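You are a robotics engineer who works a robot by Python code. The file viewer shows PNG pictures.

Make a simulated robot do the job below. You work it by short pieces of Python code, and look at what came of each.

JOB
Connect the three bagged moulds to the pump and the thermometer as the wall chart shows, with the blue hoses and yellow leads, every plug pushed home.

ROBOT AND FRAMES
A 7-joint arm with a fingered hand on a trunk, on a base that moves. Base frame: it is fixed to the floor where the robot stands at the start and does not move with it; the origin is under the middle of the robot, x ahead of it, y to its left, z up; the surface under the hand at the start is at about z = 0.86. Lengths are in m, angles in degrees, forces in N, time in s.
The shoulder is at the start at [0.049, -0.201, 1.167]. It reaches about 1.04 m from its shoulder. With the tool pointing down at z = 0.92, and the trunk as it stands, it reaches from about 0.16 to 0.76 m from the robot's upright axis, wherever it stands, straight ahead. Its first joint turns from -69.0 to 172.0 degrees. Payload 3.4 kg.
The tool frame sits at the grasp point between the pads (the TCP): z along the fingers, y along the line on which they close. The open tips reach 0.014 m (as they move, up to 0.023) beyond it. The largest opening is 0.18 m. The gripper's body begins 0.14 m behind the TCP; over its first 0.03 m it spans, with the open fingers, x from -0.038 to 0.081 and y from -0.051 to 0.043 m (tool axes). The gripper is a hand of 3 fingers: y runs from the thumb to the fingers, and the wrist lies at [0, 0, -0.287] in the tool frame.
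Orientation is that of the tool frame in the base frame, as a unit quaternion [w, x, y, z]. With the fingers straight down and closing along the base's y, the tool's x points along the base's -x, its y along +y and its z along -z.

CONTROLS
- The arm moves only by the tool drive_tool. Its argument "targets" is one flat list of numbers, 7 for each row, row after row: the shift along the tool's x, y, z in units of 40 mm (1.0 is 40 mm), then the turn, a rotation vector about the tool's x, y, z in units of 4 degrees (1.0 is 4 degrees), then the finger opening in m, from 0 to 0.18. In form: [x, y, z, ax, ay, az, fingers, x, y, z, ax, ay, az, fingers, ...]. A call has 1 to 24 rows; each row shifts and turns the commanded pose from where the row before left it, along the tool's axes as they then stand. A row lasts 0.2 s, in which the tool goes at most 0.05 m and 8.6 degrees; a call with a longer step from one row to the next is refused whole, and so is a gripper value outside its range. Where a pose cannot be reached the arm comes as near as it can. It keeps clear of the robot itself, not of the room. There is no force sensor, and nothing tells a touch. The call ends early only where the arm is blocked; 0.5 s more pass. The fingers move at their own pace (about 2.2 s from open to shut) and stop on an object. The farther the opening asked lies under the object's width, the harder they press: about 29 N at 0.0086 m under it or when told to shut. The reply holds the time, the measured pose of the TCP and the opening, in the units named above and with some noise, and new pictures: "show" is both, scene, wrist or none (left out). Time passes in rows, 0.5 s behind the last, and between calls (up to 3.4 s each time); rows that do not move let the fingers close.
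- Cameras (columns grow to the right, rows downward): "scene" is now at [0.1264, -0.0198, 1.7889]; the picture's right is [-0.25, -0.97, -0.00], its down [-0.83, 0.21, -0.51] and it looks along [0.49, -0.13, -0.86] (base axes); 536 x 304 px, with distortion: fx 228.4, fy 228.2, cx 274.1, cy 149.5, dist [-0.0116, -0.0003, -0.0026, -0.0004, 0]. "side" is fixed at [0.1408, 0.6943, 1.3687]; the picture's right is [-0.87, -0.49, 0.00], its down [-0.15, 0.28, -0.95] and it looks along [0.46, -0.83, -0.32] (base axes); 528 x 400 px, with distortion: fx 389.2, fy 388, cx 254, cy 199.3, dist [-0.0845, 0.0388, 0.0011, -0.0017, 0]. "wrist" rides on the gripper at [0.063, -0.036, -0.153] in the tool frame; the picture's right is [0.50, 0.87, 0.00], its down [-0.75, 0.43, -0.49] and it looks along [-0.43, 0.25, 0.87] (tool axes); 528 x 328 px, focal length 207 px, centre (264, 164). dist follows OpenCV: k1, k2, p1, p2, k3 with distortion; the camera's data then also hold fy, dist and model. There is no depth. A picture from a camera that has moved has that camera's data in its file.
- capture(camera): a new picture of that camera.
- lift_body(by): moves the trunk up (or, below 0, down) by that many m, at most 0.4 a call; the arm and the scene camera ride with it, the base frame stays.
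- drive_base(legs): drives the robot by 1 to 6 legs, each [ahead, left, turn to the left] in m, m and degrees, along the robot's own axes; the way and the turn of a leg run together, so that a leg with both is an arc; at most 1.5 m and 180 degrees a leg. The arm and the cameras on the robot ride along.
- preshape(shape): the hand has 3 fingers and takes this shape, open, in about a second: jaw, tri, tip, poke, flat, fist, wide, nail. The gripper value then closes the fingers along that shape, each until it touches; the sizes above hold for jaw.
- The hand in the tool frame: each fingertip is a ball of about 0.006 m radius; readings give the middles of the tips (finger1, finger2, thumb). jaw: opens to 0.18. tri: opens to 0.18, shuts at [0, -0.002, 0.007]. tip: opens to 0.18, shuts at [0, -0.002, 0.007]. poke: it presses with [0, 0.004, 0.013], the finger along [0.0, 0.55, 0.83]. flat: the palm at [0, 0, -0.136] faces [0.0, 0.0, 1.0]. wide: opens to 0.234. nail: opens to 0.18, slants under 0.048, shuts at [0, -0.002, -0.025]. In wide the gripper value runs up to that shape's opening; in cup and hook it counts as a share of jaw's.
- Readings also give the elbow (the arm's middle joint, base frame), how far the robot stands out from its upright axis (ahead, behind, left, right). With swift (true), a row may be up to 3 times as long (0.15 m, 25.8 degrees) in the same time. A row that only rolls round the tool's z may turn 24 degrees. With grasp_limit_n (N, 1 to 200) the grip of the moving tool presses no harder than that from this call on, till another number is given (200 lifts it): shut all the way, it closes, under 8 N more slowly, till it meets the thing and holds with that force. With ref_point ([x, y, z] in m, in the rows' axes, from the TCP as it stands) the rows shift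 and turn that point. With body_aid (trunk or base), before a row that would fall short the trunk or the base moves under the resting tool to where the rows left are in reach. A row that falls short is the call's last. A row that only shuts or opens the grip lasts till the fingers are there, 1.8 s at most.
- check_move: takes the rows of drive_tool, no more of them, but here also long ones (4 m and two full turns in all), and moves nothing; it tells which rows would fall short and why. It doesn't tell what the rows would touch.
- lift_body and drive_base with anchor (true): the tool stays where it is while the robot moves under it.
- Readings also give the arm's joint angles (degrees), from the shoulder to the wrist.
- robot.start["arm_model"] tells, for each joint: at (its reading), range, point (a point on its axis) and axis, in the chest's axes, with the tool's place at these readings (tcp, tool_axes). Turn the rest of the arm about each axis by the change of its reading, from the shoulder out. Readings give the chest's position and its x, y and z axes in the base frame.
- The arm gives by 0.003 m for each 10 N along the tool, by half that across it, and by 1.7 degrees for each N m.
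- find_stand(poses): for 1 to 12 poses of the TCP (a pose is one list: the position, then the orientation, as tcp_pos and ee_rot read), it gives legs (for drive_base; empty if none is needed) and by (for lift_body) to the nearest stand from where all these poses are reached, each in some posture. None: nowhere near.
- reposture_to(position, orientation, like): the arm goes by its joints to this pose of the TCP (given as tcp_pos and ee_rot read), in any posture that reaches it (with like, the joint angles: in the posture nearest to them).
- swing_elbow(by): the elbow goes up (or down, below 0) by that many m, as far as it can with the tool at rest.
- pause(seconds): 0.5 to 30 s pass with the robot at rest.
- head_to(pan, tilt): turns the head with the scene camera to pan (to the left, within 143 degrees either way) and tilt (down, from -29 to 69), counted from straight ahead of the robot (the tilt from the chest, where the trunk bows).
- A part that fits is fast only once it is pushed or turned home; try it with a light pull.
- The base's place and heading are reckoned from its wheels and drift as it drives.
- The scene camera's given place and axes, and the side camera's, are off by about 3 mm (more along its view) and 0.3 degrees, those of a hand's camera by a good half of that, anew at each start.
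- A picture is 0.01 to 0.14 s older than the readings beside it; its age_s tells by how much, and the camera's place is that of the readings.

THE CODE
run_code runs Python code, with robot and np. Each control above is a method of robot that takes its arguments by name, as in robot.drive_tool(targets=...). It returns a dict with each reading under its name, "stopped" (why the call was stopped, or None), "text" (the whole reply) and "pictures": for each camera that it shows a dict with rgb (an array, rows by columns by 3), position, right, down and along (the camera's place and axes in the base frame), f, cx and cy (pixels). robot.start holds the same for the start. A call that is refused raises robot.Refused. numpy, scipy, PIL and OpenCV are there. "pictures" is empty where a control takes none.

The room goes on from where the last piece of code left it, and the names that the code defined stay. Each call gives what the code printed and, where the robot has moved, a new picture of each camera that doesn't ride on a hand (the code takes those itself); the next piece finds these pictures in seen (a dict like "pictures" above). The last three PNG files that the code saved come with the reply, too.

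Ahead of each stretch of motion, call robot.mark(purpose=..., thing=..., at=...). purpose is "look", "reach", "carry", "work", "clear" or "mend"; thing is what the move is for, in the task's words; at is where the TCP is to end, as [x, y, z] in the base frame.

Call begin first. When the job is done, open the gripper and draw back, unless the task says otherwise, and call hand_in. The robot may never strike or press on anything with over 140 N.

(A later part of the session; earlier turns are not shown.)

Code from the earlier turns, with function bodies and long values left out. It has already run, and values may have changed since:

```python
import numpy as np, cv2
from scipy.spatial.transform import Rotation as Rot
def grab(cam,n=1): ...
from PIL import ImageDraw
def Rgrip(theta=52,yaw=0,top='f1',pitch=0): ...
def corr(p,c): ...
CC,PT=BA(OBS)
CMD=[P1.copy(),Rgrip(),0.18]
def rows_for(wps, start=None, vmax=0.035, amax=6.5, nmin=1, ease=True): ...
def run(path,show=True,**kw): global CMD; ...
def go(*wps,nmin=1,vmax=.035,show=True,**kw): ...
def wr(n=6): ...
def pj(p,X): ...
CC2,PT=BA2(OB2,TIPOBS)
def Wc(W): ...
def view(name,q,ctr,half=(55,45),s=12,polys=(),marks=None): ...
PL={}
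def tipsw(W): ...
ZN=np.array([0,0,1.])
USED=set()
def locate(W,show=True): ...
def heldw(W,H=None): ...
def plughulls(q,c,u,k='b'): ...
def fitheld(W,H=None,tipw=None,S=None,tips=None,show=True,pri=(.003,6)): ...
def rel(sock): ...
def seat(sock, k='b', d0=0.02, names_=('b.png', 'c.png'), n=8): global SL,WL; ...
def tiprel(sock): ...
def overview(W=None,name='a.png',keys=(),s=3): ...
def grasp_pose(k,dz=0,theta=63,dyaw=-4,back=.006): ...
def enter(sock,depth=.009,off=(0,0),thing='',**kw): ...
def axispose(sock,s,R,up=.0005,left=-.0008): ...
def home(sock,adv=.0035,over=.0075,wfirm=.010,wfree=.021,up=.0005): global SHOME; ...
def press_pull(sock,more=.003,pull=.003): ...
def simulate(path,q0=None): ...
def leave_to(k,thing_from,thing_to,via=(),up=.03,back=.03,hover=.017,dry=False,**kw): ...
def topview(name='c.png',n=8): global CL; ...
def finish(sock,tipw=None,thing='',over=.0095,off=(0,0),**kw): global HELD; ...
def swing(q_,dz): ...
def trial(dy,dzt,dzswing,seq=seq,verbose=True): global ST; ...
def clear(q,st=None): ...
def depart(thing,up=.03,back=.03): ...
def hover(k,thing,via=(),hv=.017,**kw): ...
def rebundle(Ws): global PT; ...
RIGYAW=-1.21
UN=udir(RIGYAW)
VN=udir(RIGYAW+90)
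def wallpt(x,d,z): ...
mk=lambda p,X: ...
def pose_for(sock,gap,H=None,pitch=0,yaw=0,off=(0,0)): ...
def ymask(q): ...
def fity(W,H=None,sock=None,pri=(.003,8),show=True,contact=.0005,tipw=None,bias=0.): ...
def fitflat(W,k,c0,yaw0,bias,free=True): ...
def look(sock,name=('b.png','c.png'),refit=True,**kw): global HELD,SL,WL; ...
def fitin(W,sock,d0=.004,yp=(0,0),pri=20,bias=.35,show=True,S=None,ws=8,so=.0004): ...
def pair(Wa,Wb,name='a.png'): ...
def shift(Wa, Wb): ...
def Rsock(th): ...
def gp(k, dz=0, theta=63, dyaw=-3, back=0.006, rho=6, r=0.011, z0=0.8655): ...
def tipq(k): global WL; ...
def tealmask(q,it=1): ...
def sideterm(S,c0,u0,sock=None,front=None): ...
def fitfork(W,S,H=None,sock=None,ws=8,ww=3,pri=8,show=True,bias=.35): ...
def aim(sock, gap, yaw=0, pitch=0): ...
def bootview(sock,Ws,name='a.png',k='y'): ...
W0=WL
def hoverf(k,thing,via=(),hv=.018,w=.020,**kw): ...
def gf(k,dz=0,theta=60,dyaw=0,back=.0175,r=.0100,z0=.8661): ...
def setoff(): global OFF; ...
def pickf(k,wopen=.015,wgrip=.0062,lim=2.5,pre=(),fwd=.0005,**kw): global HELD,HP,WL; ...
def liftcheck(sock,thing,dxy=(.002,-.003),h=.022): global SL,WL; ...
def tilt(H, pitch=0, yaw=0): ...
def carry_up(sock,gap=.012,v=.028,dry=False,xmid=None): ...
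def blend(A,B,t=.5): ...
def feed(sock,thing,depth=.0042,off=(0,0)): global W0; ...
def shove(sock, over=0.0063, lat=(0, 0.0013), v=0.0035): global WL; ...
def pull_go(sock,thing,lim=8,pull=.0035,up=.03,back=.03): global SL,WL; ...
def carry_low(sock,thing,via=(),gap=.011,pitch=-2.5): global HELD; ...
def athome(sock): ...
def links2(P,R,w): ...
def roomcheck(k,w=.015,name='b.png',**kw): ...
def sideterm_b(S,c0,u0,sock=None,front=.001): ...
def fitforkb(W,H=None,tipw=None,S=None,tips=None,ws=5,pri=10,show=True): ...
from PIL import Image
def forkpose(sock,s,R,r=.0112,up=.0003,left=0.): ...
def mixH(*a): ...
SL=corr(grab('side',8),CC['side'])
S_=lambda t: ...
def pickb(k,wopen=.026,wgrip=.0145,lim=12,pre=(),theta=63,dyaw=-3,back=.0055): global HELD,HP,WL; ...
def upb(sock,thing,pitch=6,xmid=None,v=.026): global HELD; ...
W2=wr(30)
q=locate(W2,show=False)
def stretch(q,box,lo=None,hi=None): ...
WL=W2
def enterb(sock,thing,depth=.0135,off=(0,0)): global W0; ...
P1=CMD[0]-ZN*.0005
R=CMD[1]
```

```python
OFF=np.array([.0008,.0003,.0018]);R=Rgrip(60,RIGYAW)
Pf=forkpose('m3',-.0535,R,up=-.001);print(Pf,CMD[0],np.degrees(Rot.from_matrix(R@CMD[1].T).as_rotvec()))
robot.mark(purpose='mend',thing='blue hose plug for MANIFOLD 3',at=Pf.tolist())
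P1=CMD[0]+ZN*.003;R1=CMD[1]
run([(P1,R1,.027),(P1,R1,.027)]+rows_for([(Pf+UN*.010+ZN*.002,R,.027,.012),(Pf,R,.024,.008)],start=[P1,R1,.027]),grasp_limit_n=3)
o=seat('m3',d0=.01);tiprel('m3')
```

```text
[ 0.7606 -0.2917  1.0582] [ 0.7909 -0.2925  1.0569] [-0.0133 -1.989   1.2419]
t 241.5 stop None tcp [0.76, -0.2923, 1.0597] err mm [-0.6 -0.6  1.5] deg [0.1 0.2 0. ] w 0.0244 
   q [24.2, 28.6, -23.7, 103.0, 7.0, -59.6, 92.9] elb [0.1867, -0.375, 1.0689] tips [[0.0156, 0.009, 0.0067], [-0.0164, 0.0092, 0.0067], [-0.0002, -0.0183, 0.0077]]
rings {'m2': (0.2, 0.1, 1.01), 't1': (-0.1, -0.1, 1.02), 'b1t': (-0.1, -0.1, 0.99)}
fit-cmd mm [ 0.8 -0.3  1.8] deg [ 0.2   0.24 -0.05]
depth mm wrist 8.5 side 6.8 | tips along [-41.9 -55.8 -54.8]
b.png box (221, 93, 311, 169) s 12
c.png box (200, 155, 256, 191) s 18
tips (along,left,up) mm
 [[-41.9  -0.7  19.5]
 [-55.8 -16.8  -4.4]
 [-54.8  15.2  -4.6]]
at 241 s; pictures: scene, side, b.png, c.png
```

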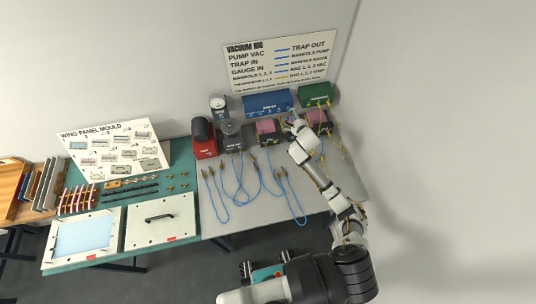

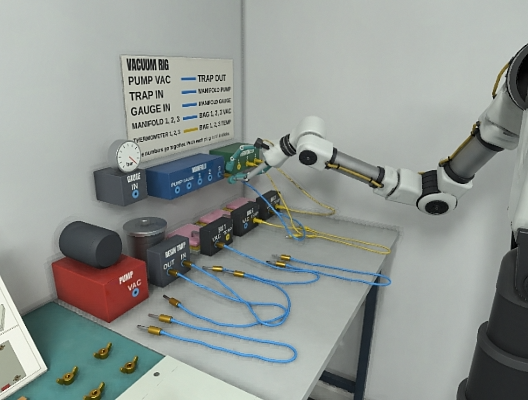

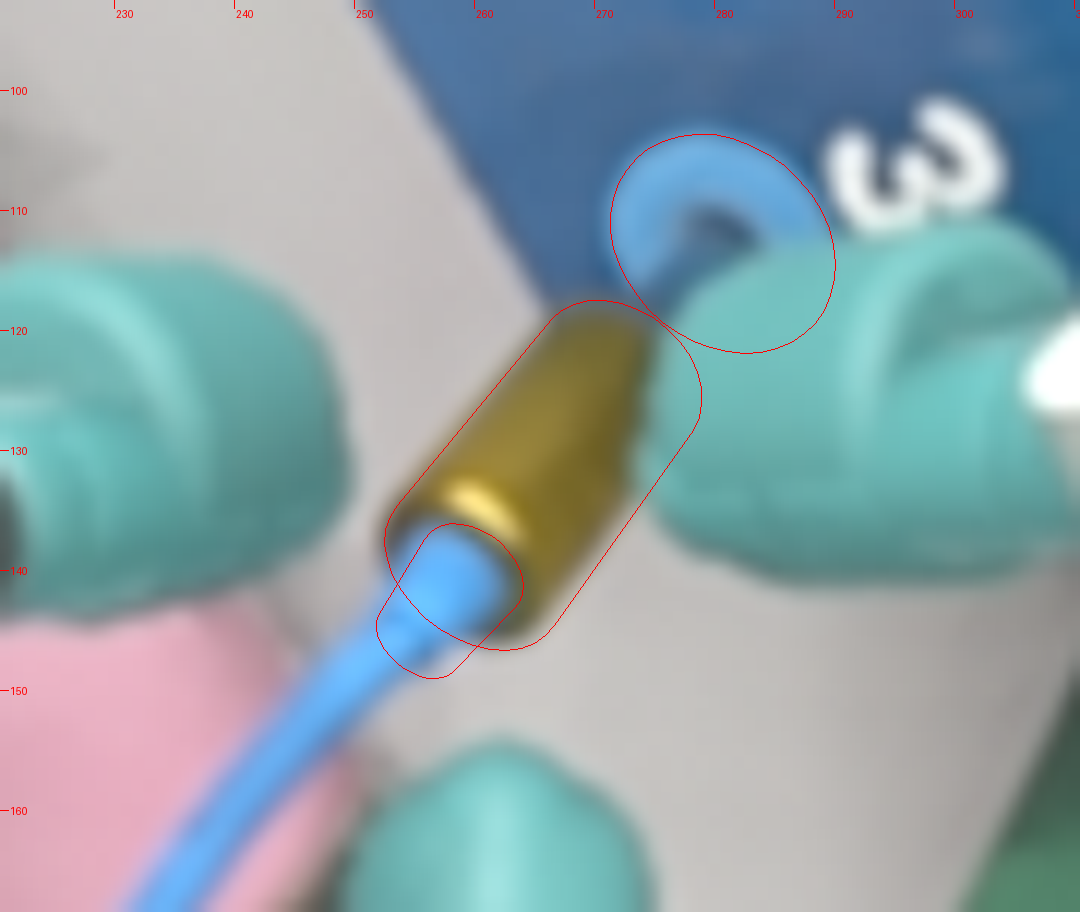

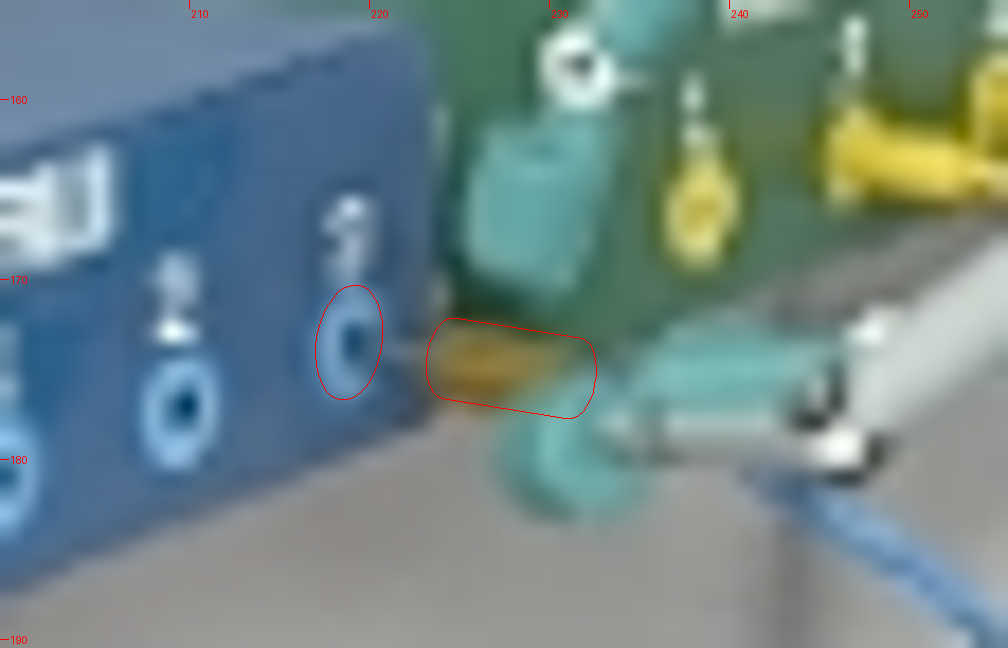

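```python
robot.mark(purpose='work',thing='blue hose plug for MANIFOLD 3',at=(CMD[0]+UN*.025).tolist())
Pf=CMD[0]+UN*.0006+VN*.0006;R=CMD[1]
run([(Pf,R,.0072)]*3,grasp_limit_n=3);WL=wr(6);locate(WL);tiprel('m3')
t=tipsw(WL)-PT['m3']
if abs(t[1:,2].mean()+.001)<.002 and abs((t[1]-t[2])@VN)>.014:
    shove('m3',over=.0055,lat=(0,.0002),v=.004)
else: bootview('m3',[WL],k='b')
```

```text
t 242.8 stop None tcp [0.7598, -0.292, 1.0597] err mm [-1.4 -0.9  1.5] deg [ 0.2  0.2 -0.1] w 0.0098 
   q [24.2, 28.6, -23.7, 103.0, 7.0, -59.6, 92.9] elb [0.1867, -0.375, 1.0689] tips [[0.0059, 0.0035, 0.0061], [-0.0062, 0.0037, 0.0052], [0.0001, -0.0096, 0.0065]]
rings {'m2': (0.3, 0.1, 1.0), 't1': (-0.0, -0.1, 1.02), 'b1t': (-0.2, -0.0, 0.99)}
fit-cmd mm [-0.2 -0.6  1.6] deg [ 0.17  0.18 -0.05]
tips (along,left,up) mm
 [[-48.4  -0.4  10. ]
 [-54.4  -6.6   1.5]
 [-53.9   8.1  -0.1]]
t 245.1 stop None tcp [0.7865, -0.2915, 1.0611] err mm [-6.9  0.8  3.3] deg [ 0.1  0.3 -0.2] w 0.0123 
   q [28.1, 26.9, -24.5, 97.1, 7.8, -57.9, 91.4] elb [0.2103, -0.3618, 1.0731] tips [[0.0051, 0.0033, 0.0055], [-0.0085, 0.0051, 0.0061], [0.0001, -0.0096, 0.0065]]
rings {'m2': (0.2, 0.2, 1.01), 't1': (0.0, -0.1, 1.02), 'b1t': (-0.1, -0.0, 0.99)}
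fit-cmd mm [-6.5 -0.2  4. ] deg [ 0.14  0.28 -0.12]
tips (along,left,up) mm
 [[-23.5  -0.9  11.7]
 [-28.5  -9.3   1.9]
 [-28.1   7.8   1.9]]
advance 32.1, arm gives 6.5
t.png box (231, 117, 281, 167) s 14
at 245 s; pictures: scene, side, t.png, a.png
```

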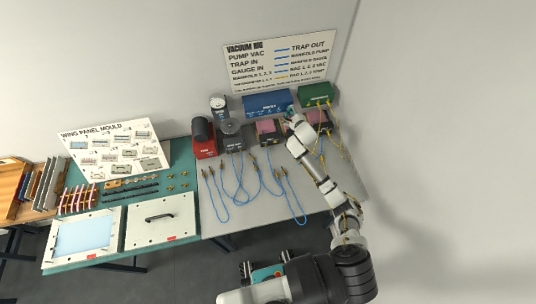

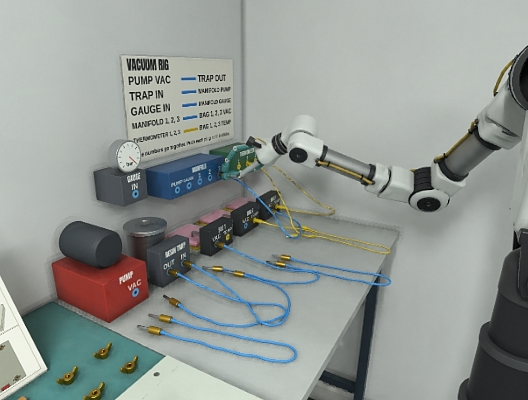

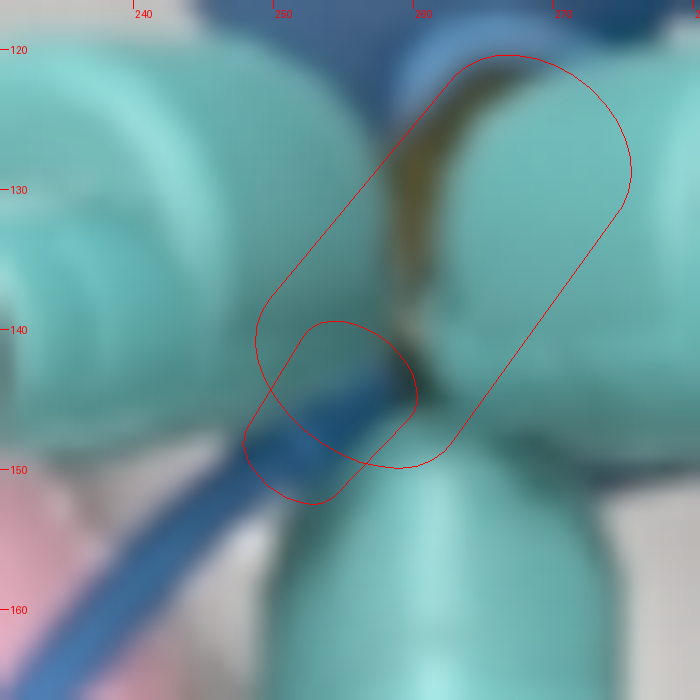

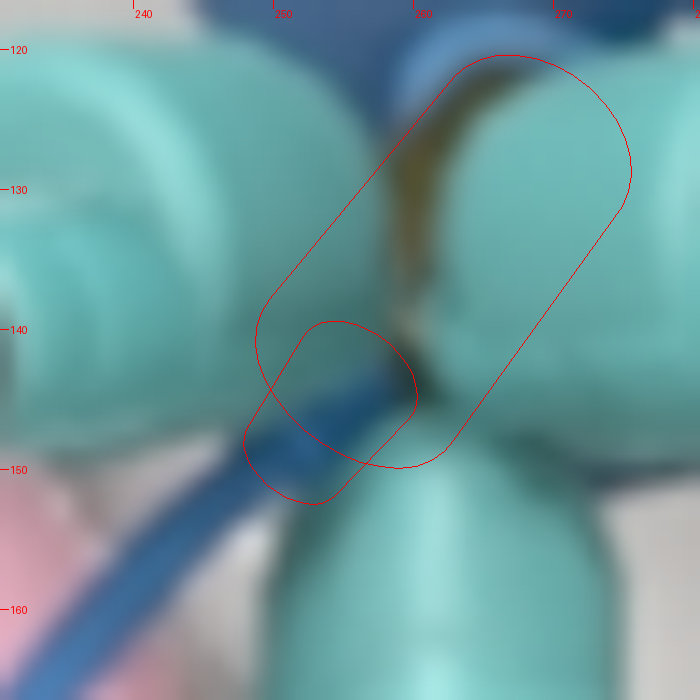

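```python
b=pull_go('m3','blue hose plug for MANIFOLD 3',pull=.005)
topview('c.png');view('b.png',SL,(300,215),(110,75),7)
```

```text
pull: hand moved -4.8, arm gives 0.2
rings {'m2': (0.1, 0.1, 1.01), 't1': (0.0, -0.1, 1.02), 'b1t': (-0.1, 0.1, 1.0)}
fit-cmd mm [0.3 0.4 1.3] deg [ 0.26  0.05 -0.08]
depth mm wrist 30.8 side 22.2 | tips along [-20.9 -34.1 -35.5]
b.png box (222, 93, 312, 169) s 12
c.png box (200, 155, 256, 191) s 18
t.png box (234, 114, 284, 164) s 14
t.png box (236, 114, 286, 164) s 14
b.png box (190, 140, 410, 290) s 7
at 247 s; pictures: scene, side, a.png, c.png, b.png
```

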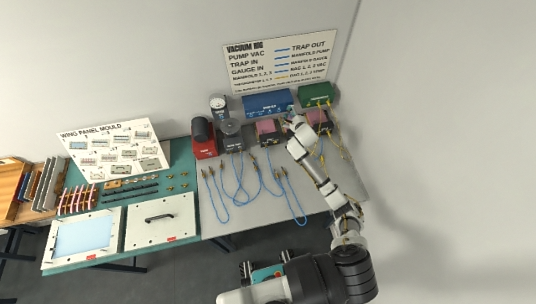

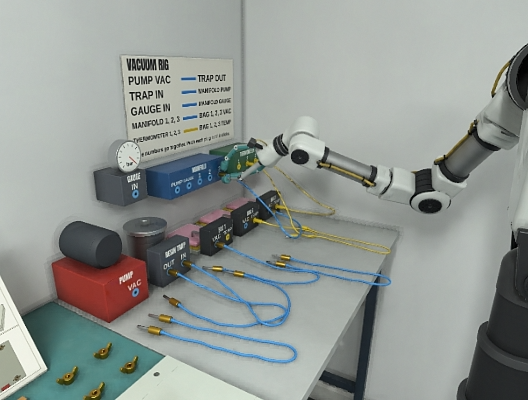

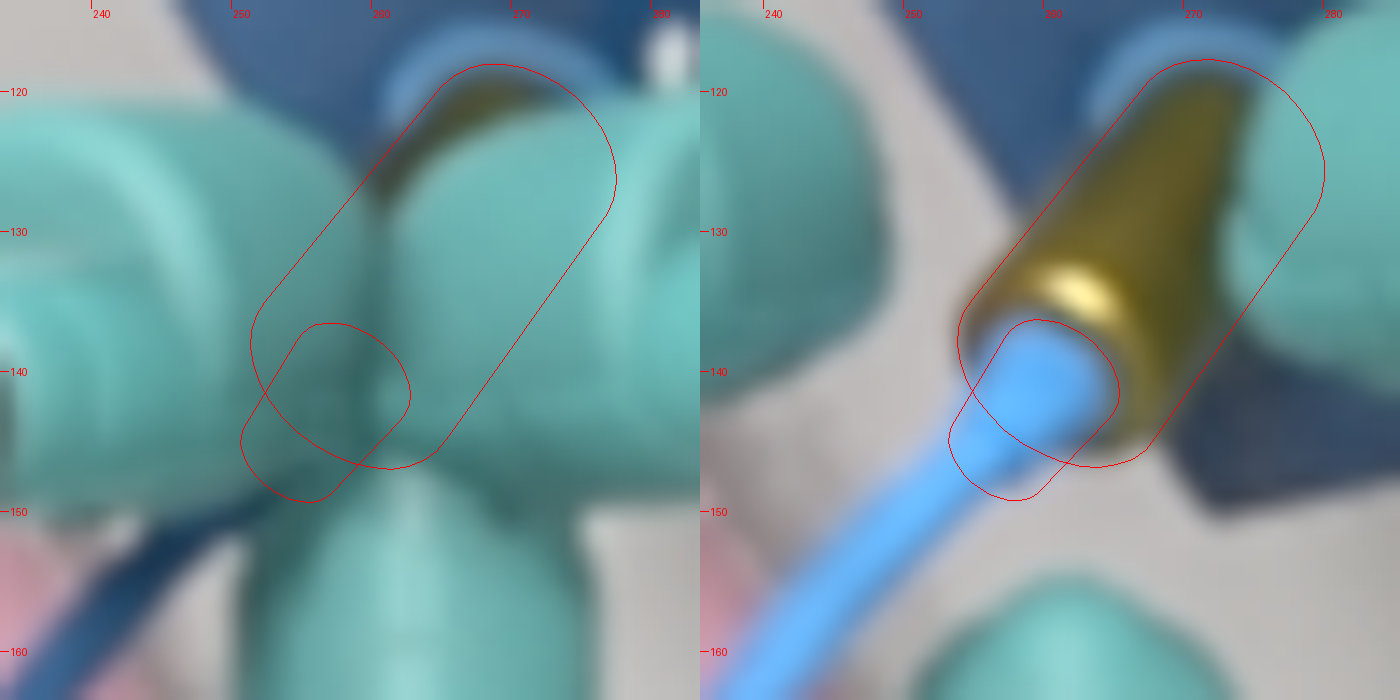

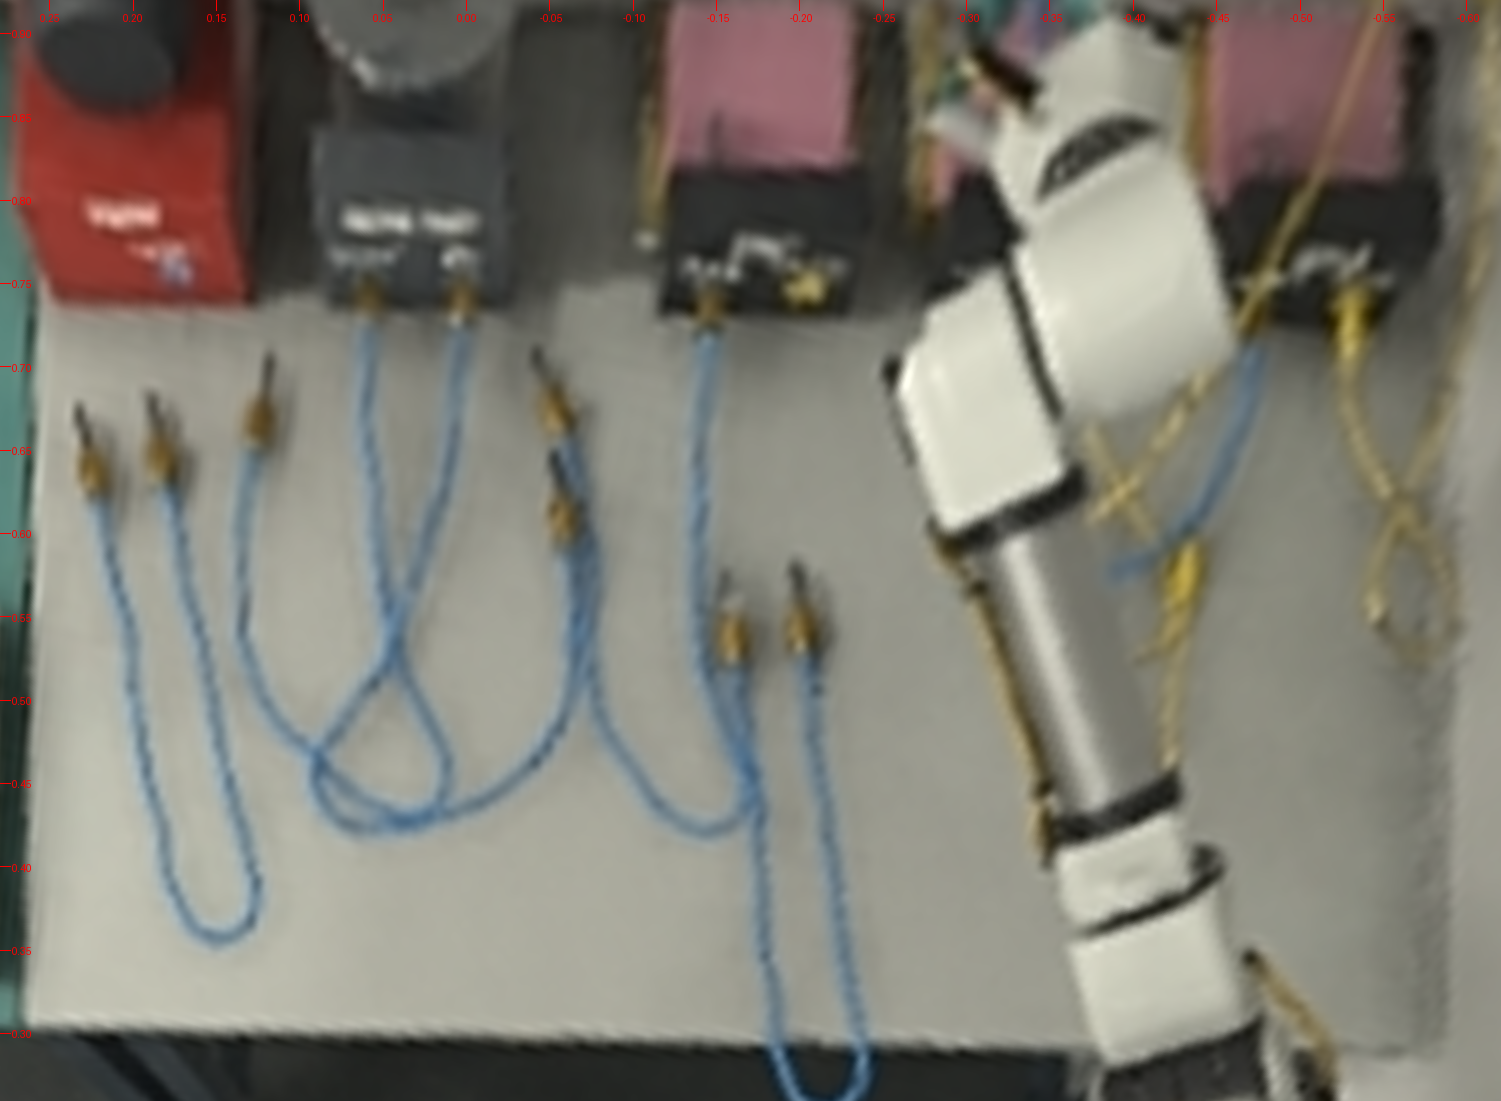

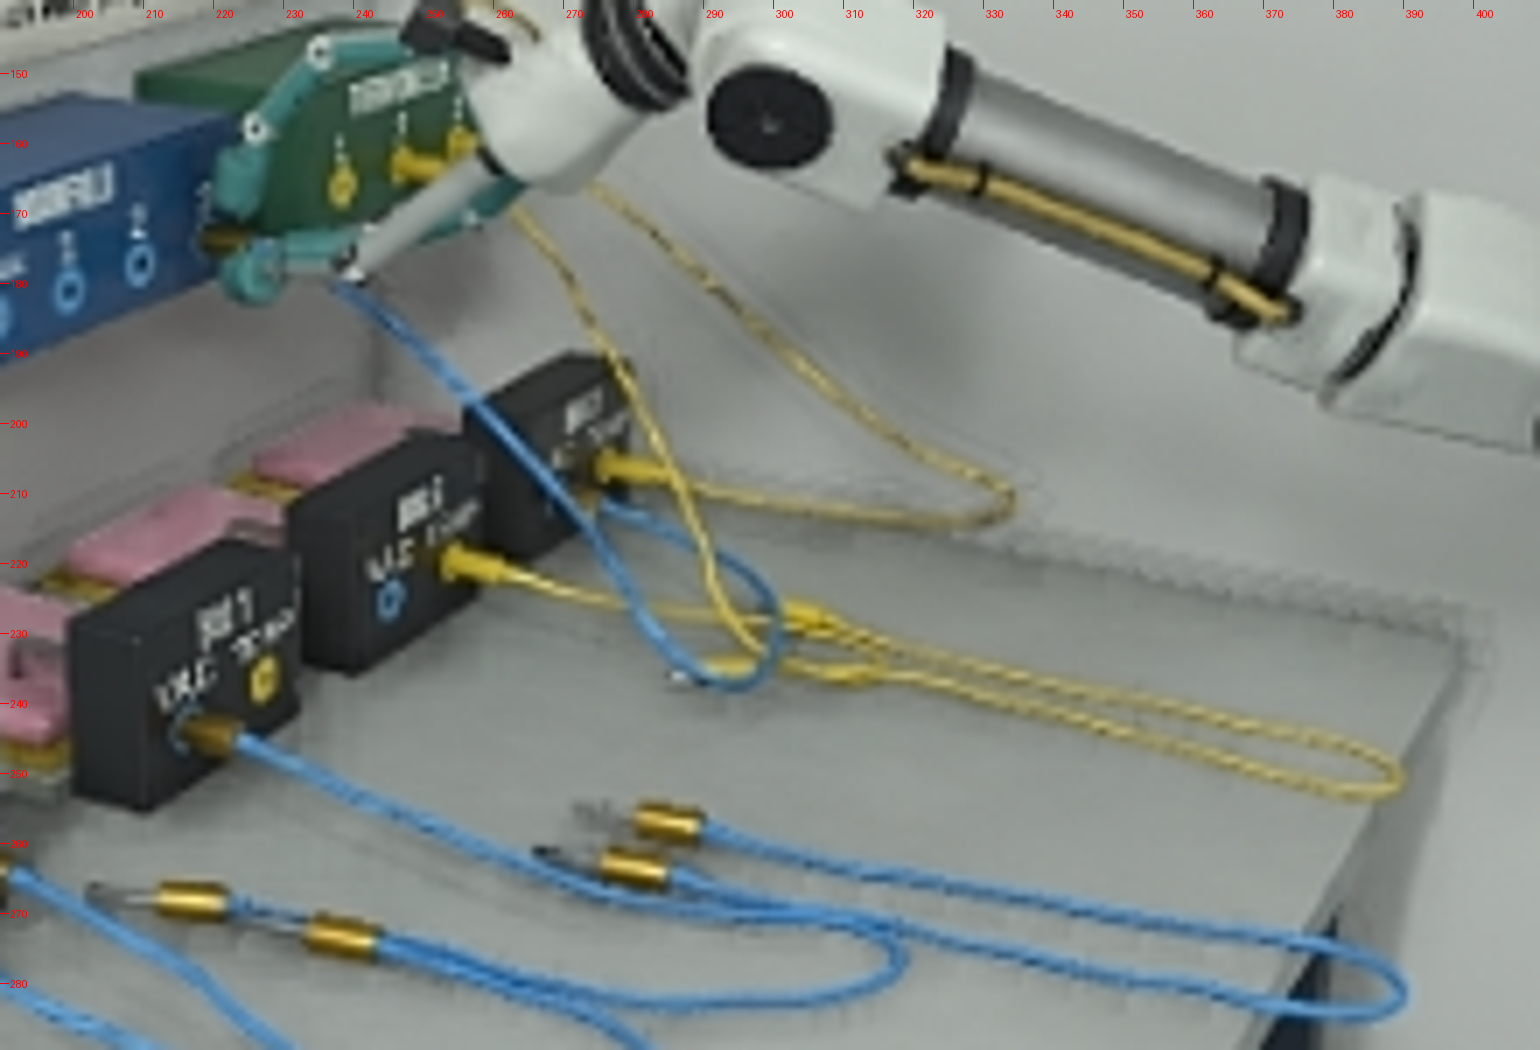

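```python
PL['E1']=(np.array([.541,-.201,.8671]),5.);PL['E0']=(np.array([.535,-.160,.8671]),5.)
Pg,Rg=grasp_pose('E1',dz=.017,dyaw=0)
hover('E1','blue hose plug for BAG 2 VAC',via=b+[(np.array([.70,-.24,1.08]),CMD[1],.026),(np.array([.60,-.205,1.0]),Rg,.026)],dyaw=0)
setoff();overview(name='b.png',keys=['E1','E0']);topview('c.png')
```

```text
predicted {'low': 0.065, 'ymin': -0.405, 'elbow': array([-0.07, -0.34,  1.02]), 'q': array([-18.,  22., -21., 115., -25., -35., 103.])} min y -0.449 max j7 103.0
t 250.9 stop None tcp [0.5317, -0.2011, 0.8938] err mm [-0.5  1.3  2.1] deg [-0.   0.   0.1] w 0.025 
   q [-18.3, 21.9, -21.4, 115.8, -24.8, -34.9, 102.4] elb [-0.0665, -0.3321, 1.0168] tips [[0.0152, 0.0094, 0.0072], [-0.0159, 0.0081, 0.0072], [-0.0001, -0.019, 0.0076]]
E1 (array([ 0.5405, -0.2008,  0.8671]), np.float64(6.753113485650774)) moved mm [-0.5  0.2  0. ]
a.png box (194, 98, 304, 182) s 11
OFF [0.1853 1.3117 1.3635]
b.png box (0, 0, 528, 328) s 3
at 251 s; pictures: scene, side, a.png, b.png, c.png
```

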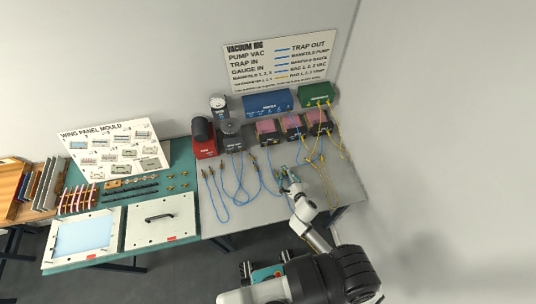

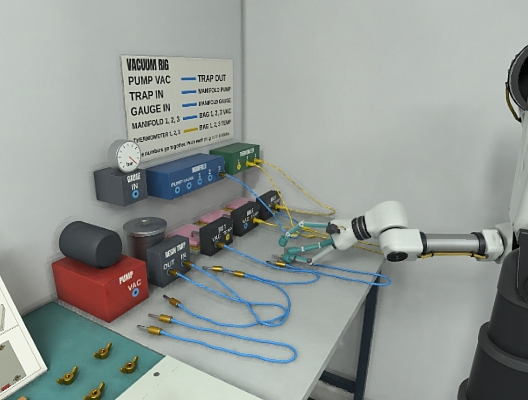

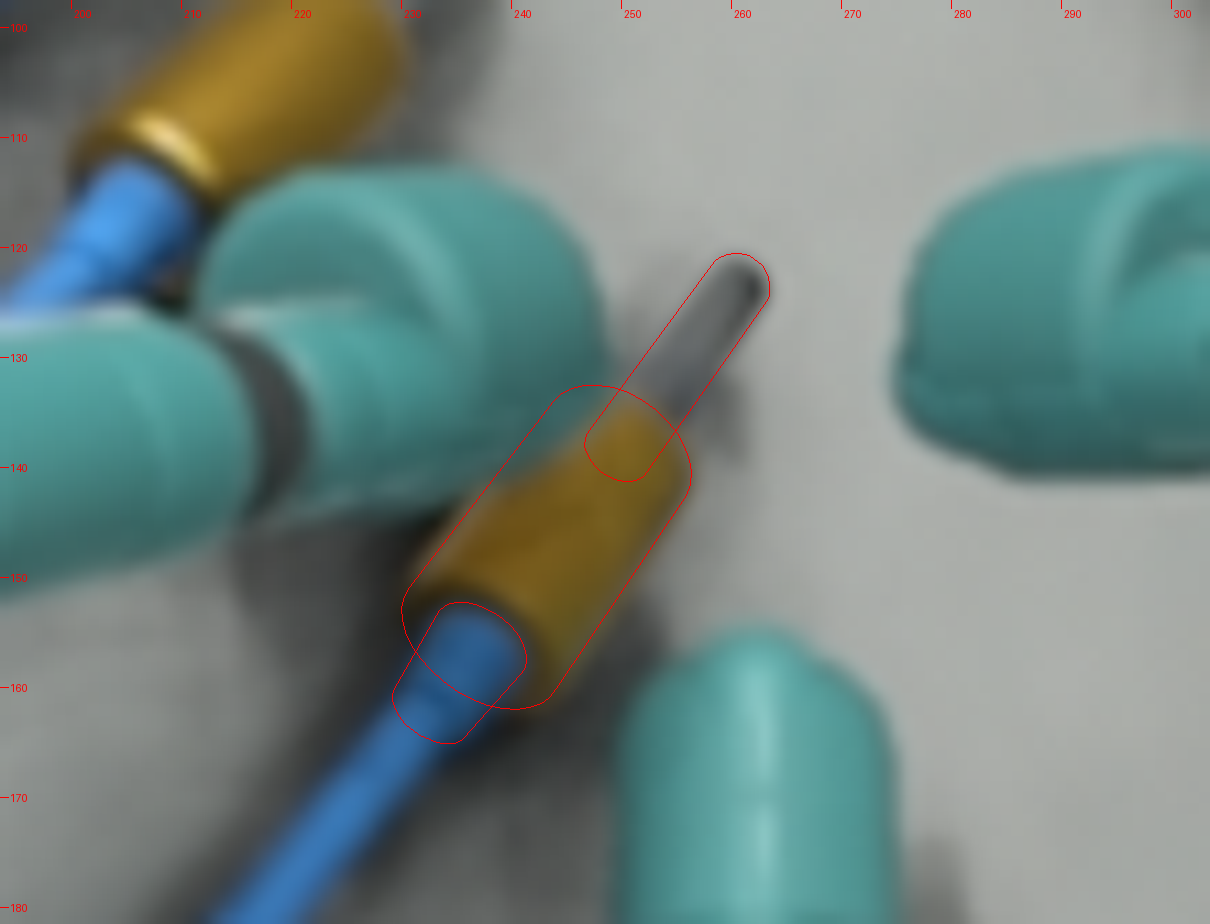

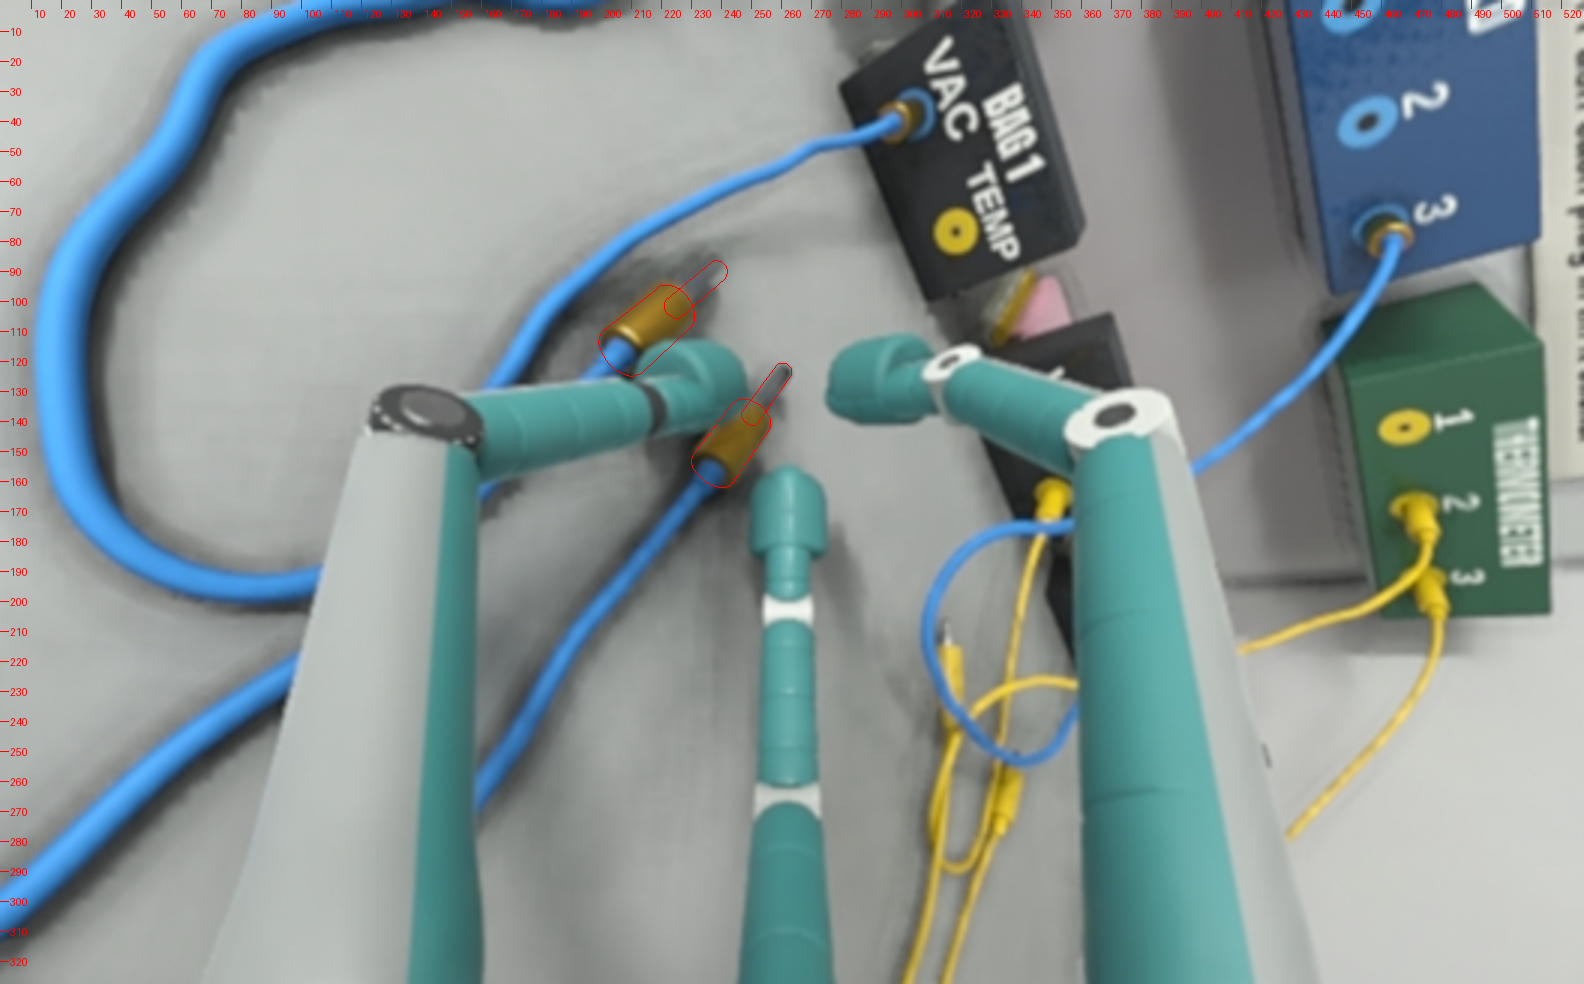

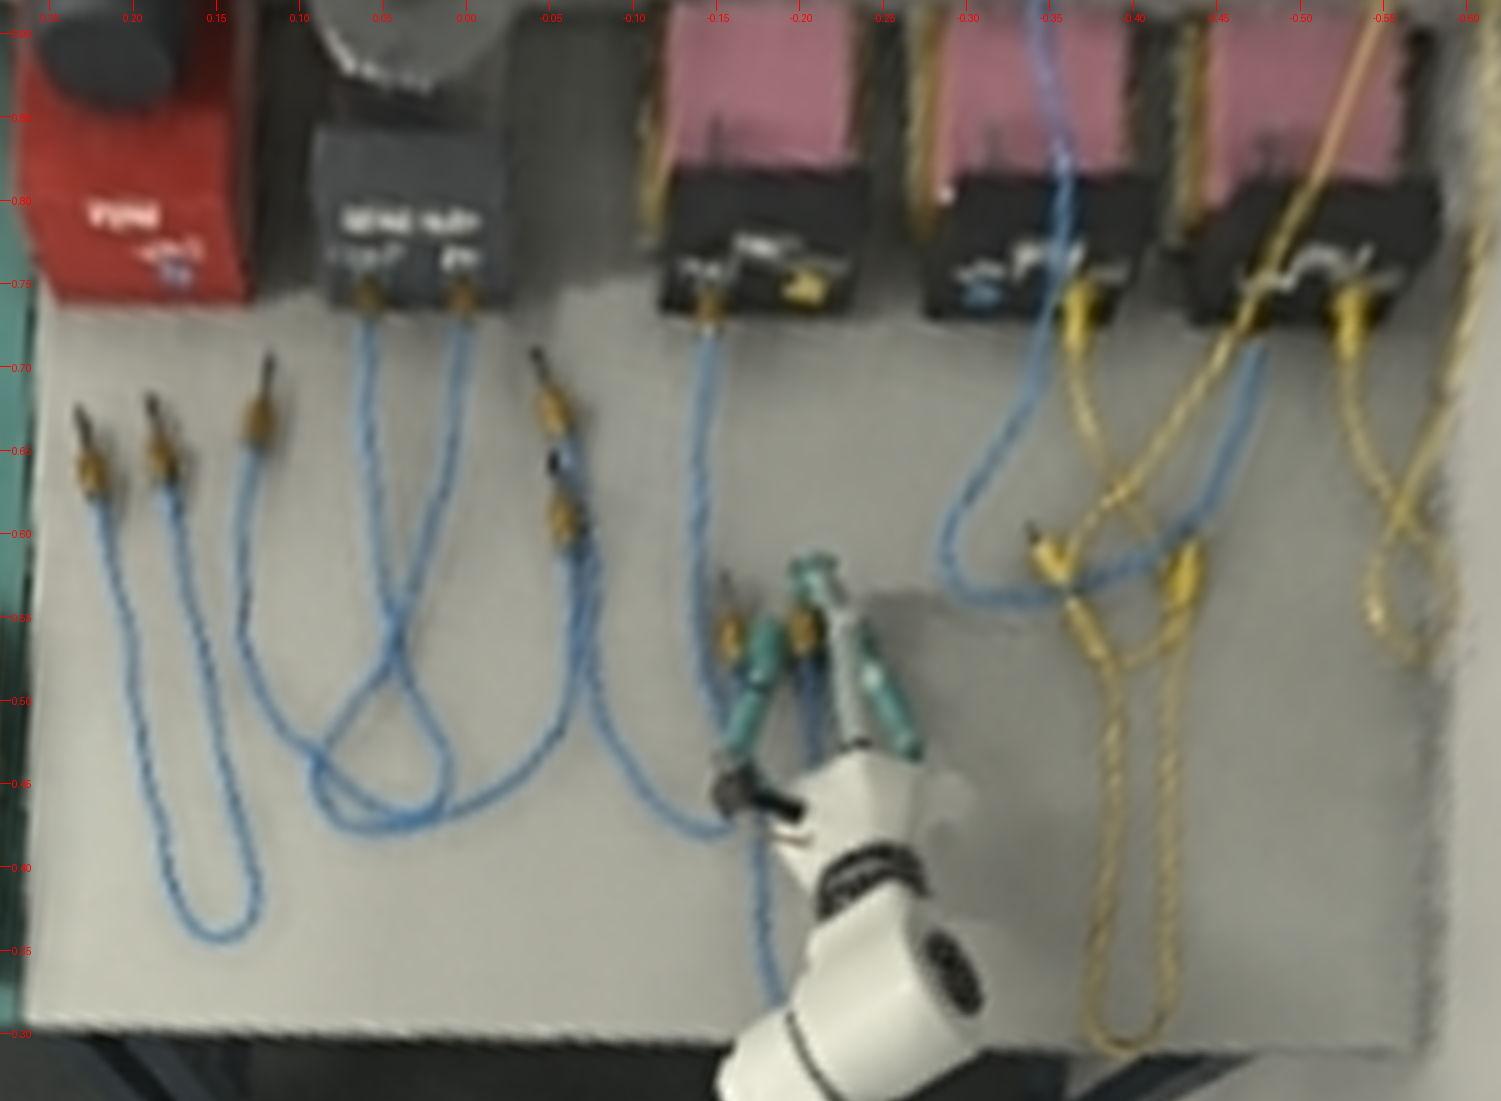

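```python
def bluem(c):
    A=c['rgb'].astype(np.float32);return np.clip((A[...,2]-A[...,0]-25)/25,0,1)*np.clip((A[...,2]-A[...,1]-8)/12,0,1)*np.clip((A[...,2]-85)/20,0,1)
def yelm(c):
    A=c['rgb'].astype(np.float32);return np.clip((np.minimum(A[...,0],A[...,1])-A[...,2]-28)/25,0,1)
def carve(cams,mf,box,step=.003):
    G=np.stack(np.meshgrid(*[np.arange(a,b_,step) for a,b_ in box],indexing='ij'),-1).reshape(-1,3);sc=np.ones(len(G))
    for c in cams:
        m=cv2.GaussianBlur(mf(c),(0,0),.6);uv=pj(c,G);from scipy.ndimage import map_coordinates
        sc*=map_coordinates(m,[uv[:,1],uv[:,0]],order=1,mode='constant',cval=0)
    return G,sc
SL=corr(grab('side',12),CC['side']);CL=corr(grab('scene',12),CC['scene'])
G,sc=carve([SL,CL],bluem,[(.5,.80),(-.5,-.24),(.862,1.07)])
sel=sc>.15;print(sel.sum())
def plot3(sets,name,box=((.3,.85),(-.6,.0),(.85,1.15)),s=1500):
    W1=int((box[1][1]-box[1][0])*s);H1_=int((box[0][1]-box[0][0])*s);W2=int((box[2][1]-box[2][0])*s);im=Image.new('RGB',(W1+W2+20,H1_),'white');d=ImageDraw.Draw(im)
    for x in np.arange(box[0][0],box[0][1],.05): Y=(box[0][1]-x)*s;d.line([(0,Y),(W1+W2+20,Y)],fill=(225,225,225));d.text((2,Y-10),'x%.2f'%x,fill='black')
    for y in np.arange(box[1][0],box[1][1],.05): X=(box[1][1]-y)*s;d.line([(X,0),(X,H1_)],fill=(225,225,225));d.text((X,2),'y%.2f'%y,fill='black')
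    for z in np.arange(box[2][0],box[2][1],.05): X=W1+20+(z-box[2][0])*s;d.line([(X,0),(X,H1_)],fill=(225,225,225));d.text((X,2),'z%.2f'%z,fill='black')
    for P_,col,r in sets:
        for p,rr in zip(P_,np.broadcast_to(r,len(P_))):
            Y=(box[0][1]-p[0])*s
            for X in ((box[1][1]-p[1])*s,W1+20+(p[2]-box[2][0])*s): d.ellipse([X-rr*s,Y-rr*s,X+rr*s,Y+rr*s],outline=col)
    im.save(name)
G2,sc2=carve([SL,CL],yelm,[(.45,.80),(-.5,-.24),(.862,1.07)])
plot3([(G[sel],'blue',.001),(G2[sc2>.15],'orange',.001)],'a.png')
view('b.png',SL,(270,210),(70,50),10)
```

```text
100
b.png box (200, 160, 340, 260) s 10
at 251 s; pictures: a.png, b.png
```

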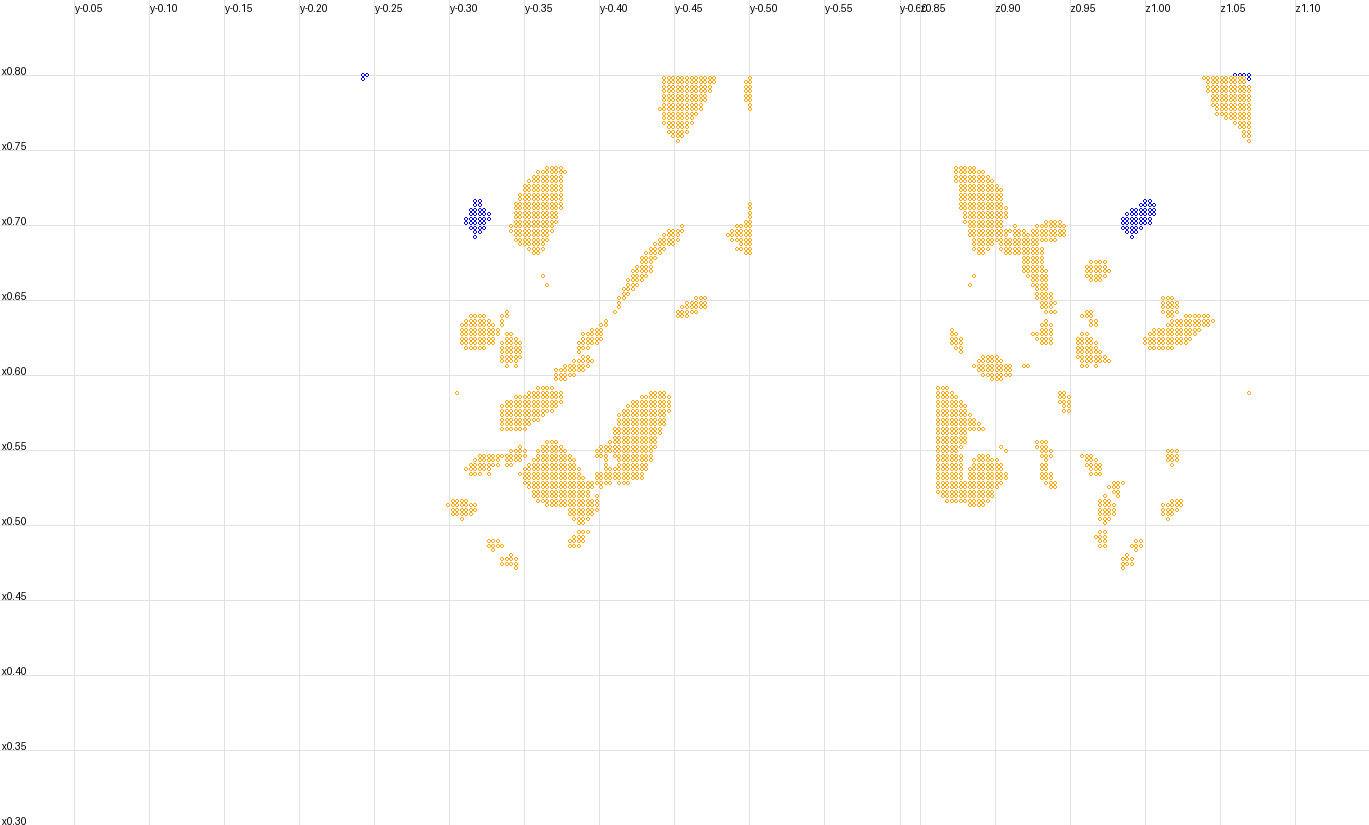

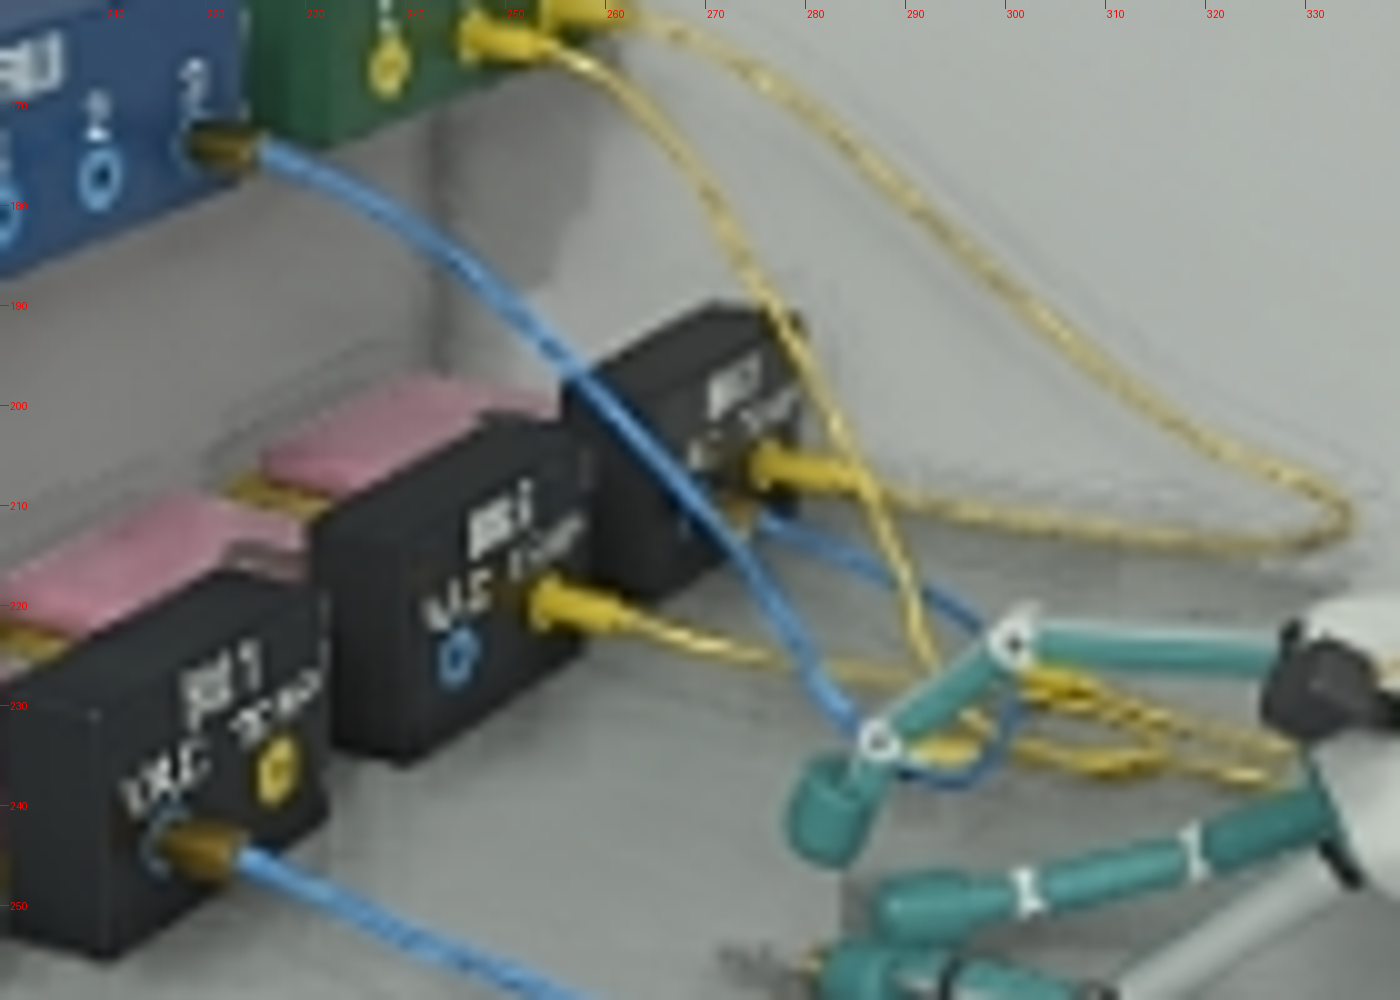

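```python
def dense(p,n=20):
    p=np.array(p,float);return np.concatenate([np.linspace(a,b_,n,endpoint=False) for a,b_ in zip(p[:-1],p[1:])]+[p[-1:]])
def tri(top,sidepoly,cam=None,zmax=1.06):
    # ordered match of top-view points with a polyline of another camera (dynamic programming)
    cam=cam or SL;D_=dense(sidepoly);zs=np.arange(.862,zmax,.001);C=CL['position'];cost=[];pts=[]
    for X,Y in top:
        g=np.array([.92-Y*.0006,.28-X*.0006,.864]);L=C+(g-C)*((zs-C[2])/(g[2]-C[2]))[:,None];d=np.linalg.norm(pj(cam,L)[:,None]-D_[None],axis=2);cost.append(d.min(0));pts.append(L[d.argmin(0)])
    acc=[cost[0]**2];bk=[]
    for c_ in cost[1:]:
        m=np.minimum.accumulate(acc[-1]);idx=np.array([np.argmin(acc[-1][:j+1]) for j in range(len(m))]);acc.append(m+c_**2);bk.append(idx)
    j=int(np.argmin(acc[-1]));js=[j]
    for idx in bk[::-1]: j=idx[j];js.append(j)
    js=js[::-1];return np.array([p[j] for p,j in zip(pts,js)]),np.array([c_[j] for c_,j in zip(cost,js)])
FC,e=tri([(1035,0),(1050,90),(1062,170),(1058,260),(1045,340),(1025,410),(990,465),(955,520),(945,565),(960,592),(1010,600),(1070,590),(1130,568),(1175,545),(1210,495),(1240,410),(1257,345)],
 [(225,174.7),(235,178.5),(245,185.5),(256,196.5),(266,206.5),(273,214.5),(279,223.5),(283,230.5),(287,235.5),(293,238),(297.5,236),(300.5,230),(300,225),(296,220.5),(288,216),(276,211.5)])
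print(np.c_[FC,e].round(3))
GC,e=tri([(1385,0),(1335,130),(1285,240),(1235,340),(1180,420),(1120,490),(1080,530),(1067,570),(1075,610),(1105,660),(1135,665),(1170,635),(1175,590),(1135,510),(1095,440),(1077,360)],
 [(254,164.5),(262,169.5),(270,178),(278,192),(285,206),(291,220),(294,229),(300,234.5),(310,236.5),(315.5,235.5),(313,232.5),(305,229.5),(290,227.5),(275,225),(261,221)])
print(np.c_[GC,e].round(3))
q=Wc(WL);view('a.png',q,(380,190),(120,120),4,polys=[np.r_[pj(q,FC),pj(q,FC)[::-1]],np.r_[pj(q,GC),pj(q,GC)[::-1]]])
```

```text
[[ 0.776 -0.289  1.049  0.253]
 [ 0.743 -0.301  1.032  0.245]
 [ 0.719 -0.315  1.007  0.16 ]
 [ 0.69  -0.321  0.98   0.272]
 [ 0.66  -0.32   0.957  0.17 ]
 [ 0.633 -0.315  0.937  0.125]
 [ 0.609 -0.298  0.925  0.183]
 [ 0.585 -0.282  0.909  0.106]
 [ 0.565 -0.279  0.897  0.193]
 [ 0.552 -0.289  0.891  0.095]
 [ 0.541 -0.315  0.905  0.925]
 [ 0.554 -0.354  0.889  1.374]
 [ 0.575 -0.395  0.873  0.075]
 [ 0.588 -0.421  0.875  0.114]
 [ 0.613 -0.438  0.884  0.041]
 [ 0.66  -0.454  0.889  0.135]
 [ 0.697 -0.463  0.891  0.092]]
[[ 0.779 -0.466  1.045  0.164]
 [ 0.728 -0.45   1.024  0.193]
 [ 0.692 -0.437  0.993  0.306]
 [ 0.66  -0.425  0.957  0.189]
 [ 0.631 -0.404  0.93   0.208]
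 [ 0.603 -0.377  0.909  0.203]
 [ 0.586 -0.358  0.896  0.163]
 [ 0.57  -0.355  0.881  0.184]
 [ 0.551 -0.363  0.871  0.124]
 [ 0.522 -0.382  0.868  0.113]
 [ 0.522 -0.402  0.862  0.973]
 [ 0.54  -0.423  0.862  0.837]
 [ 0.567 -0.426  0.862  0.06 ]
 [ 0.61  -0.399  0.871  0.16 ]
 [ 0.647 -0.372  0.881  0.27 ]
 [ 0.689 -0.358  0.89   0.274]]
a.png box (260, 70, 500, 310) s 4
at 251 s; pictures: a.png
```

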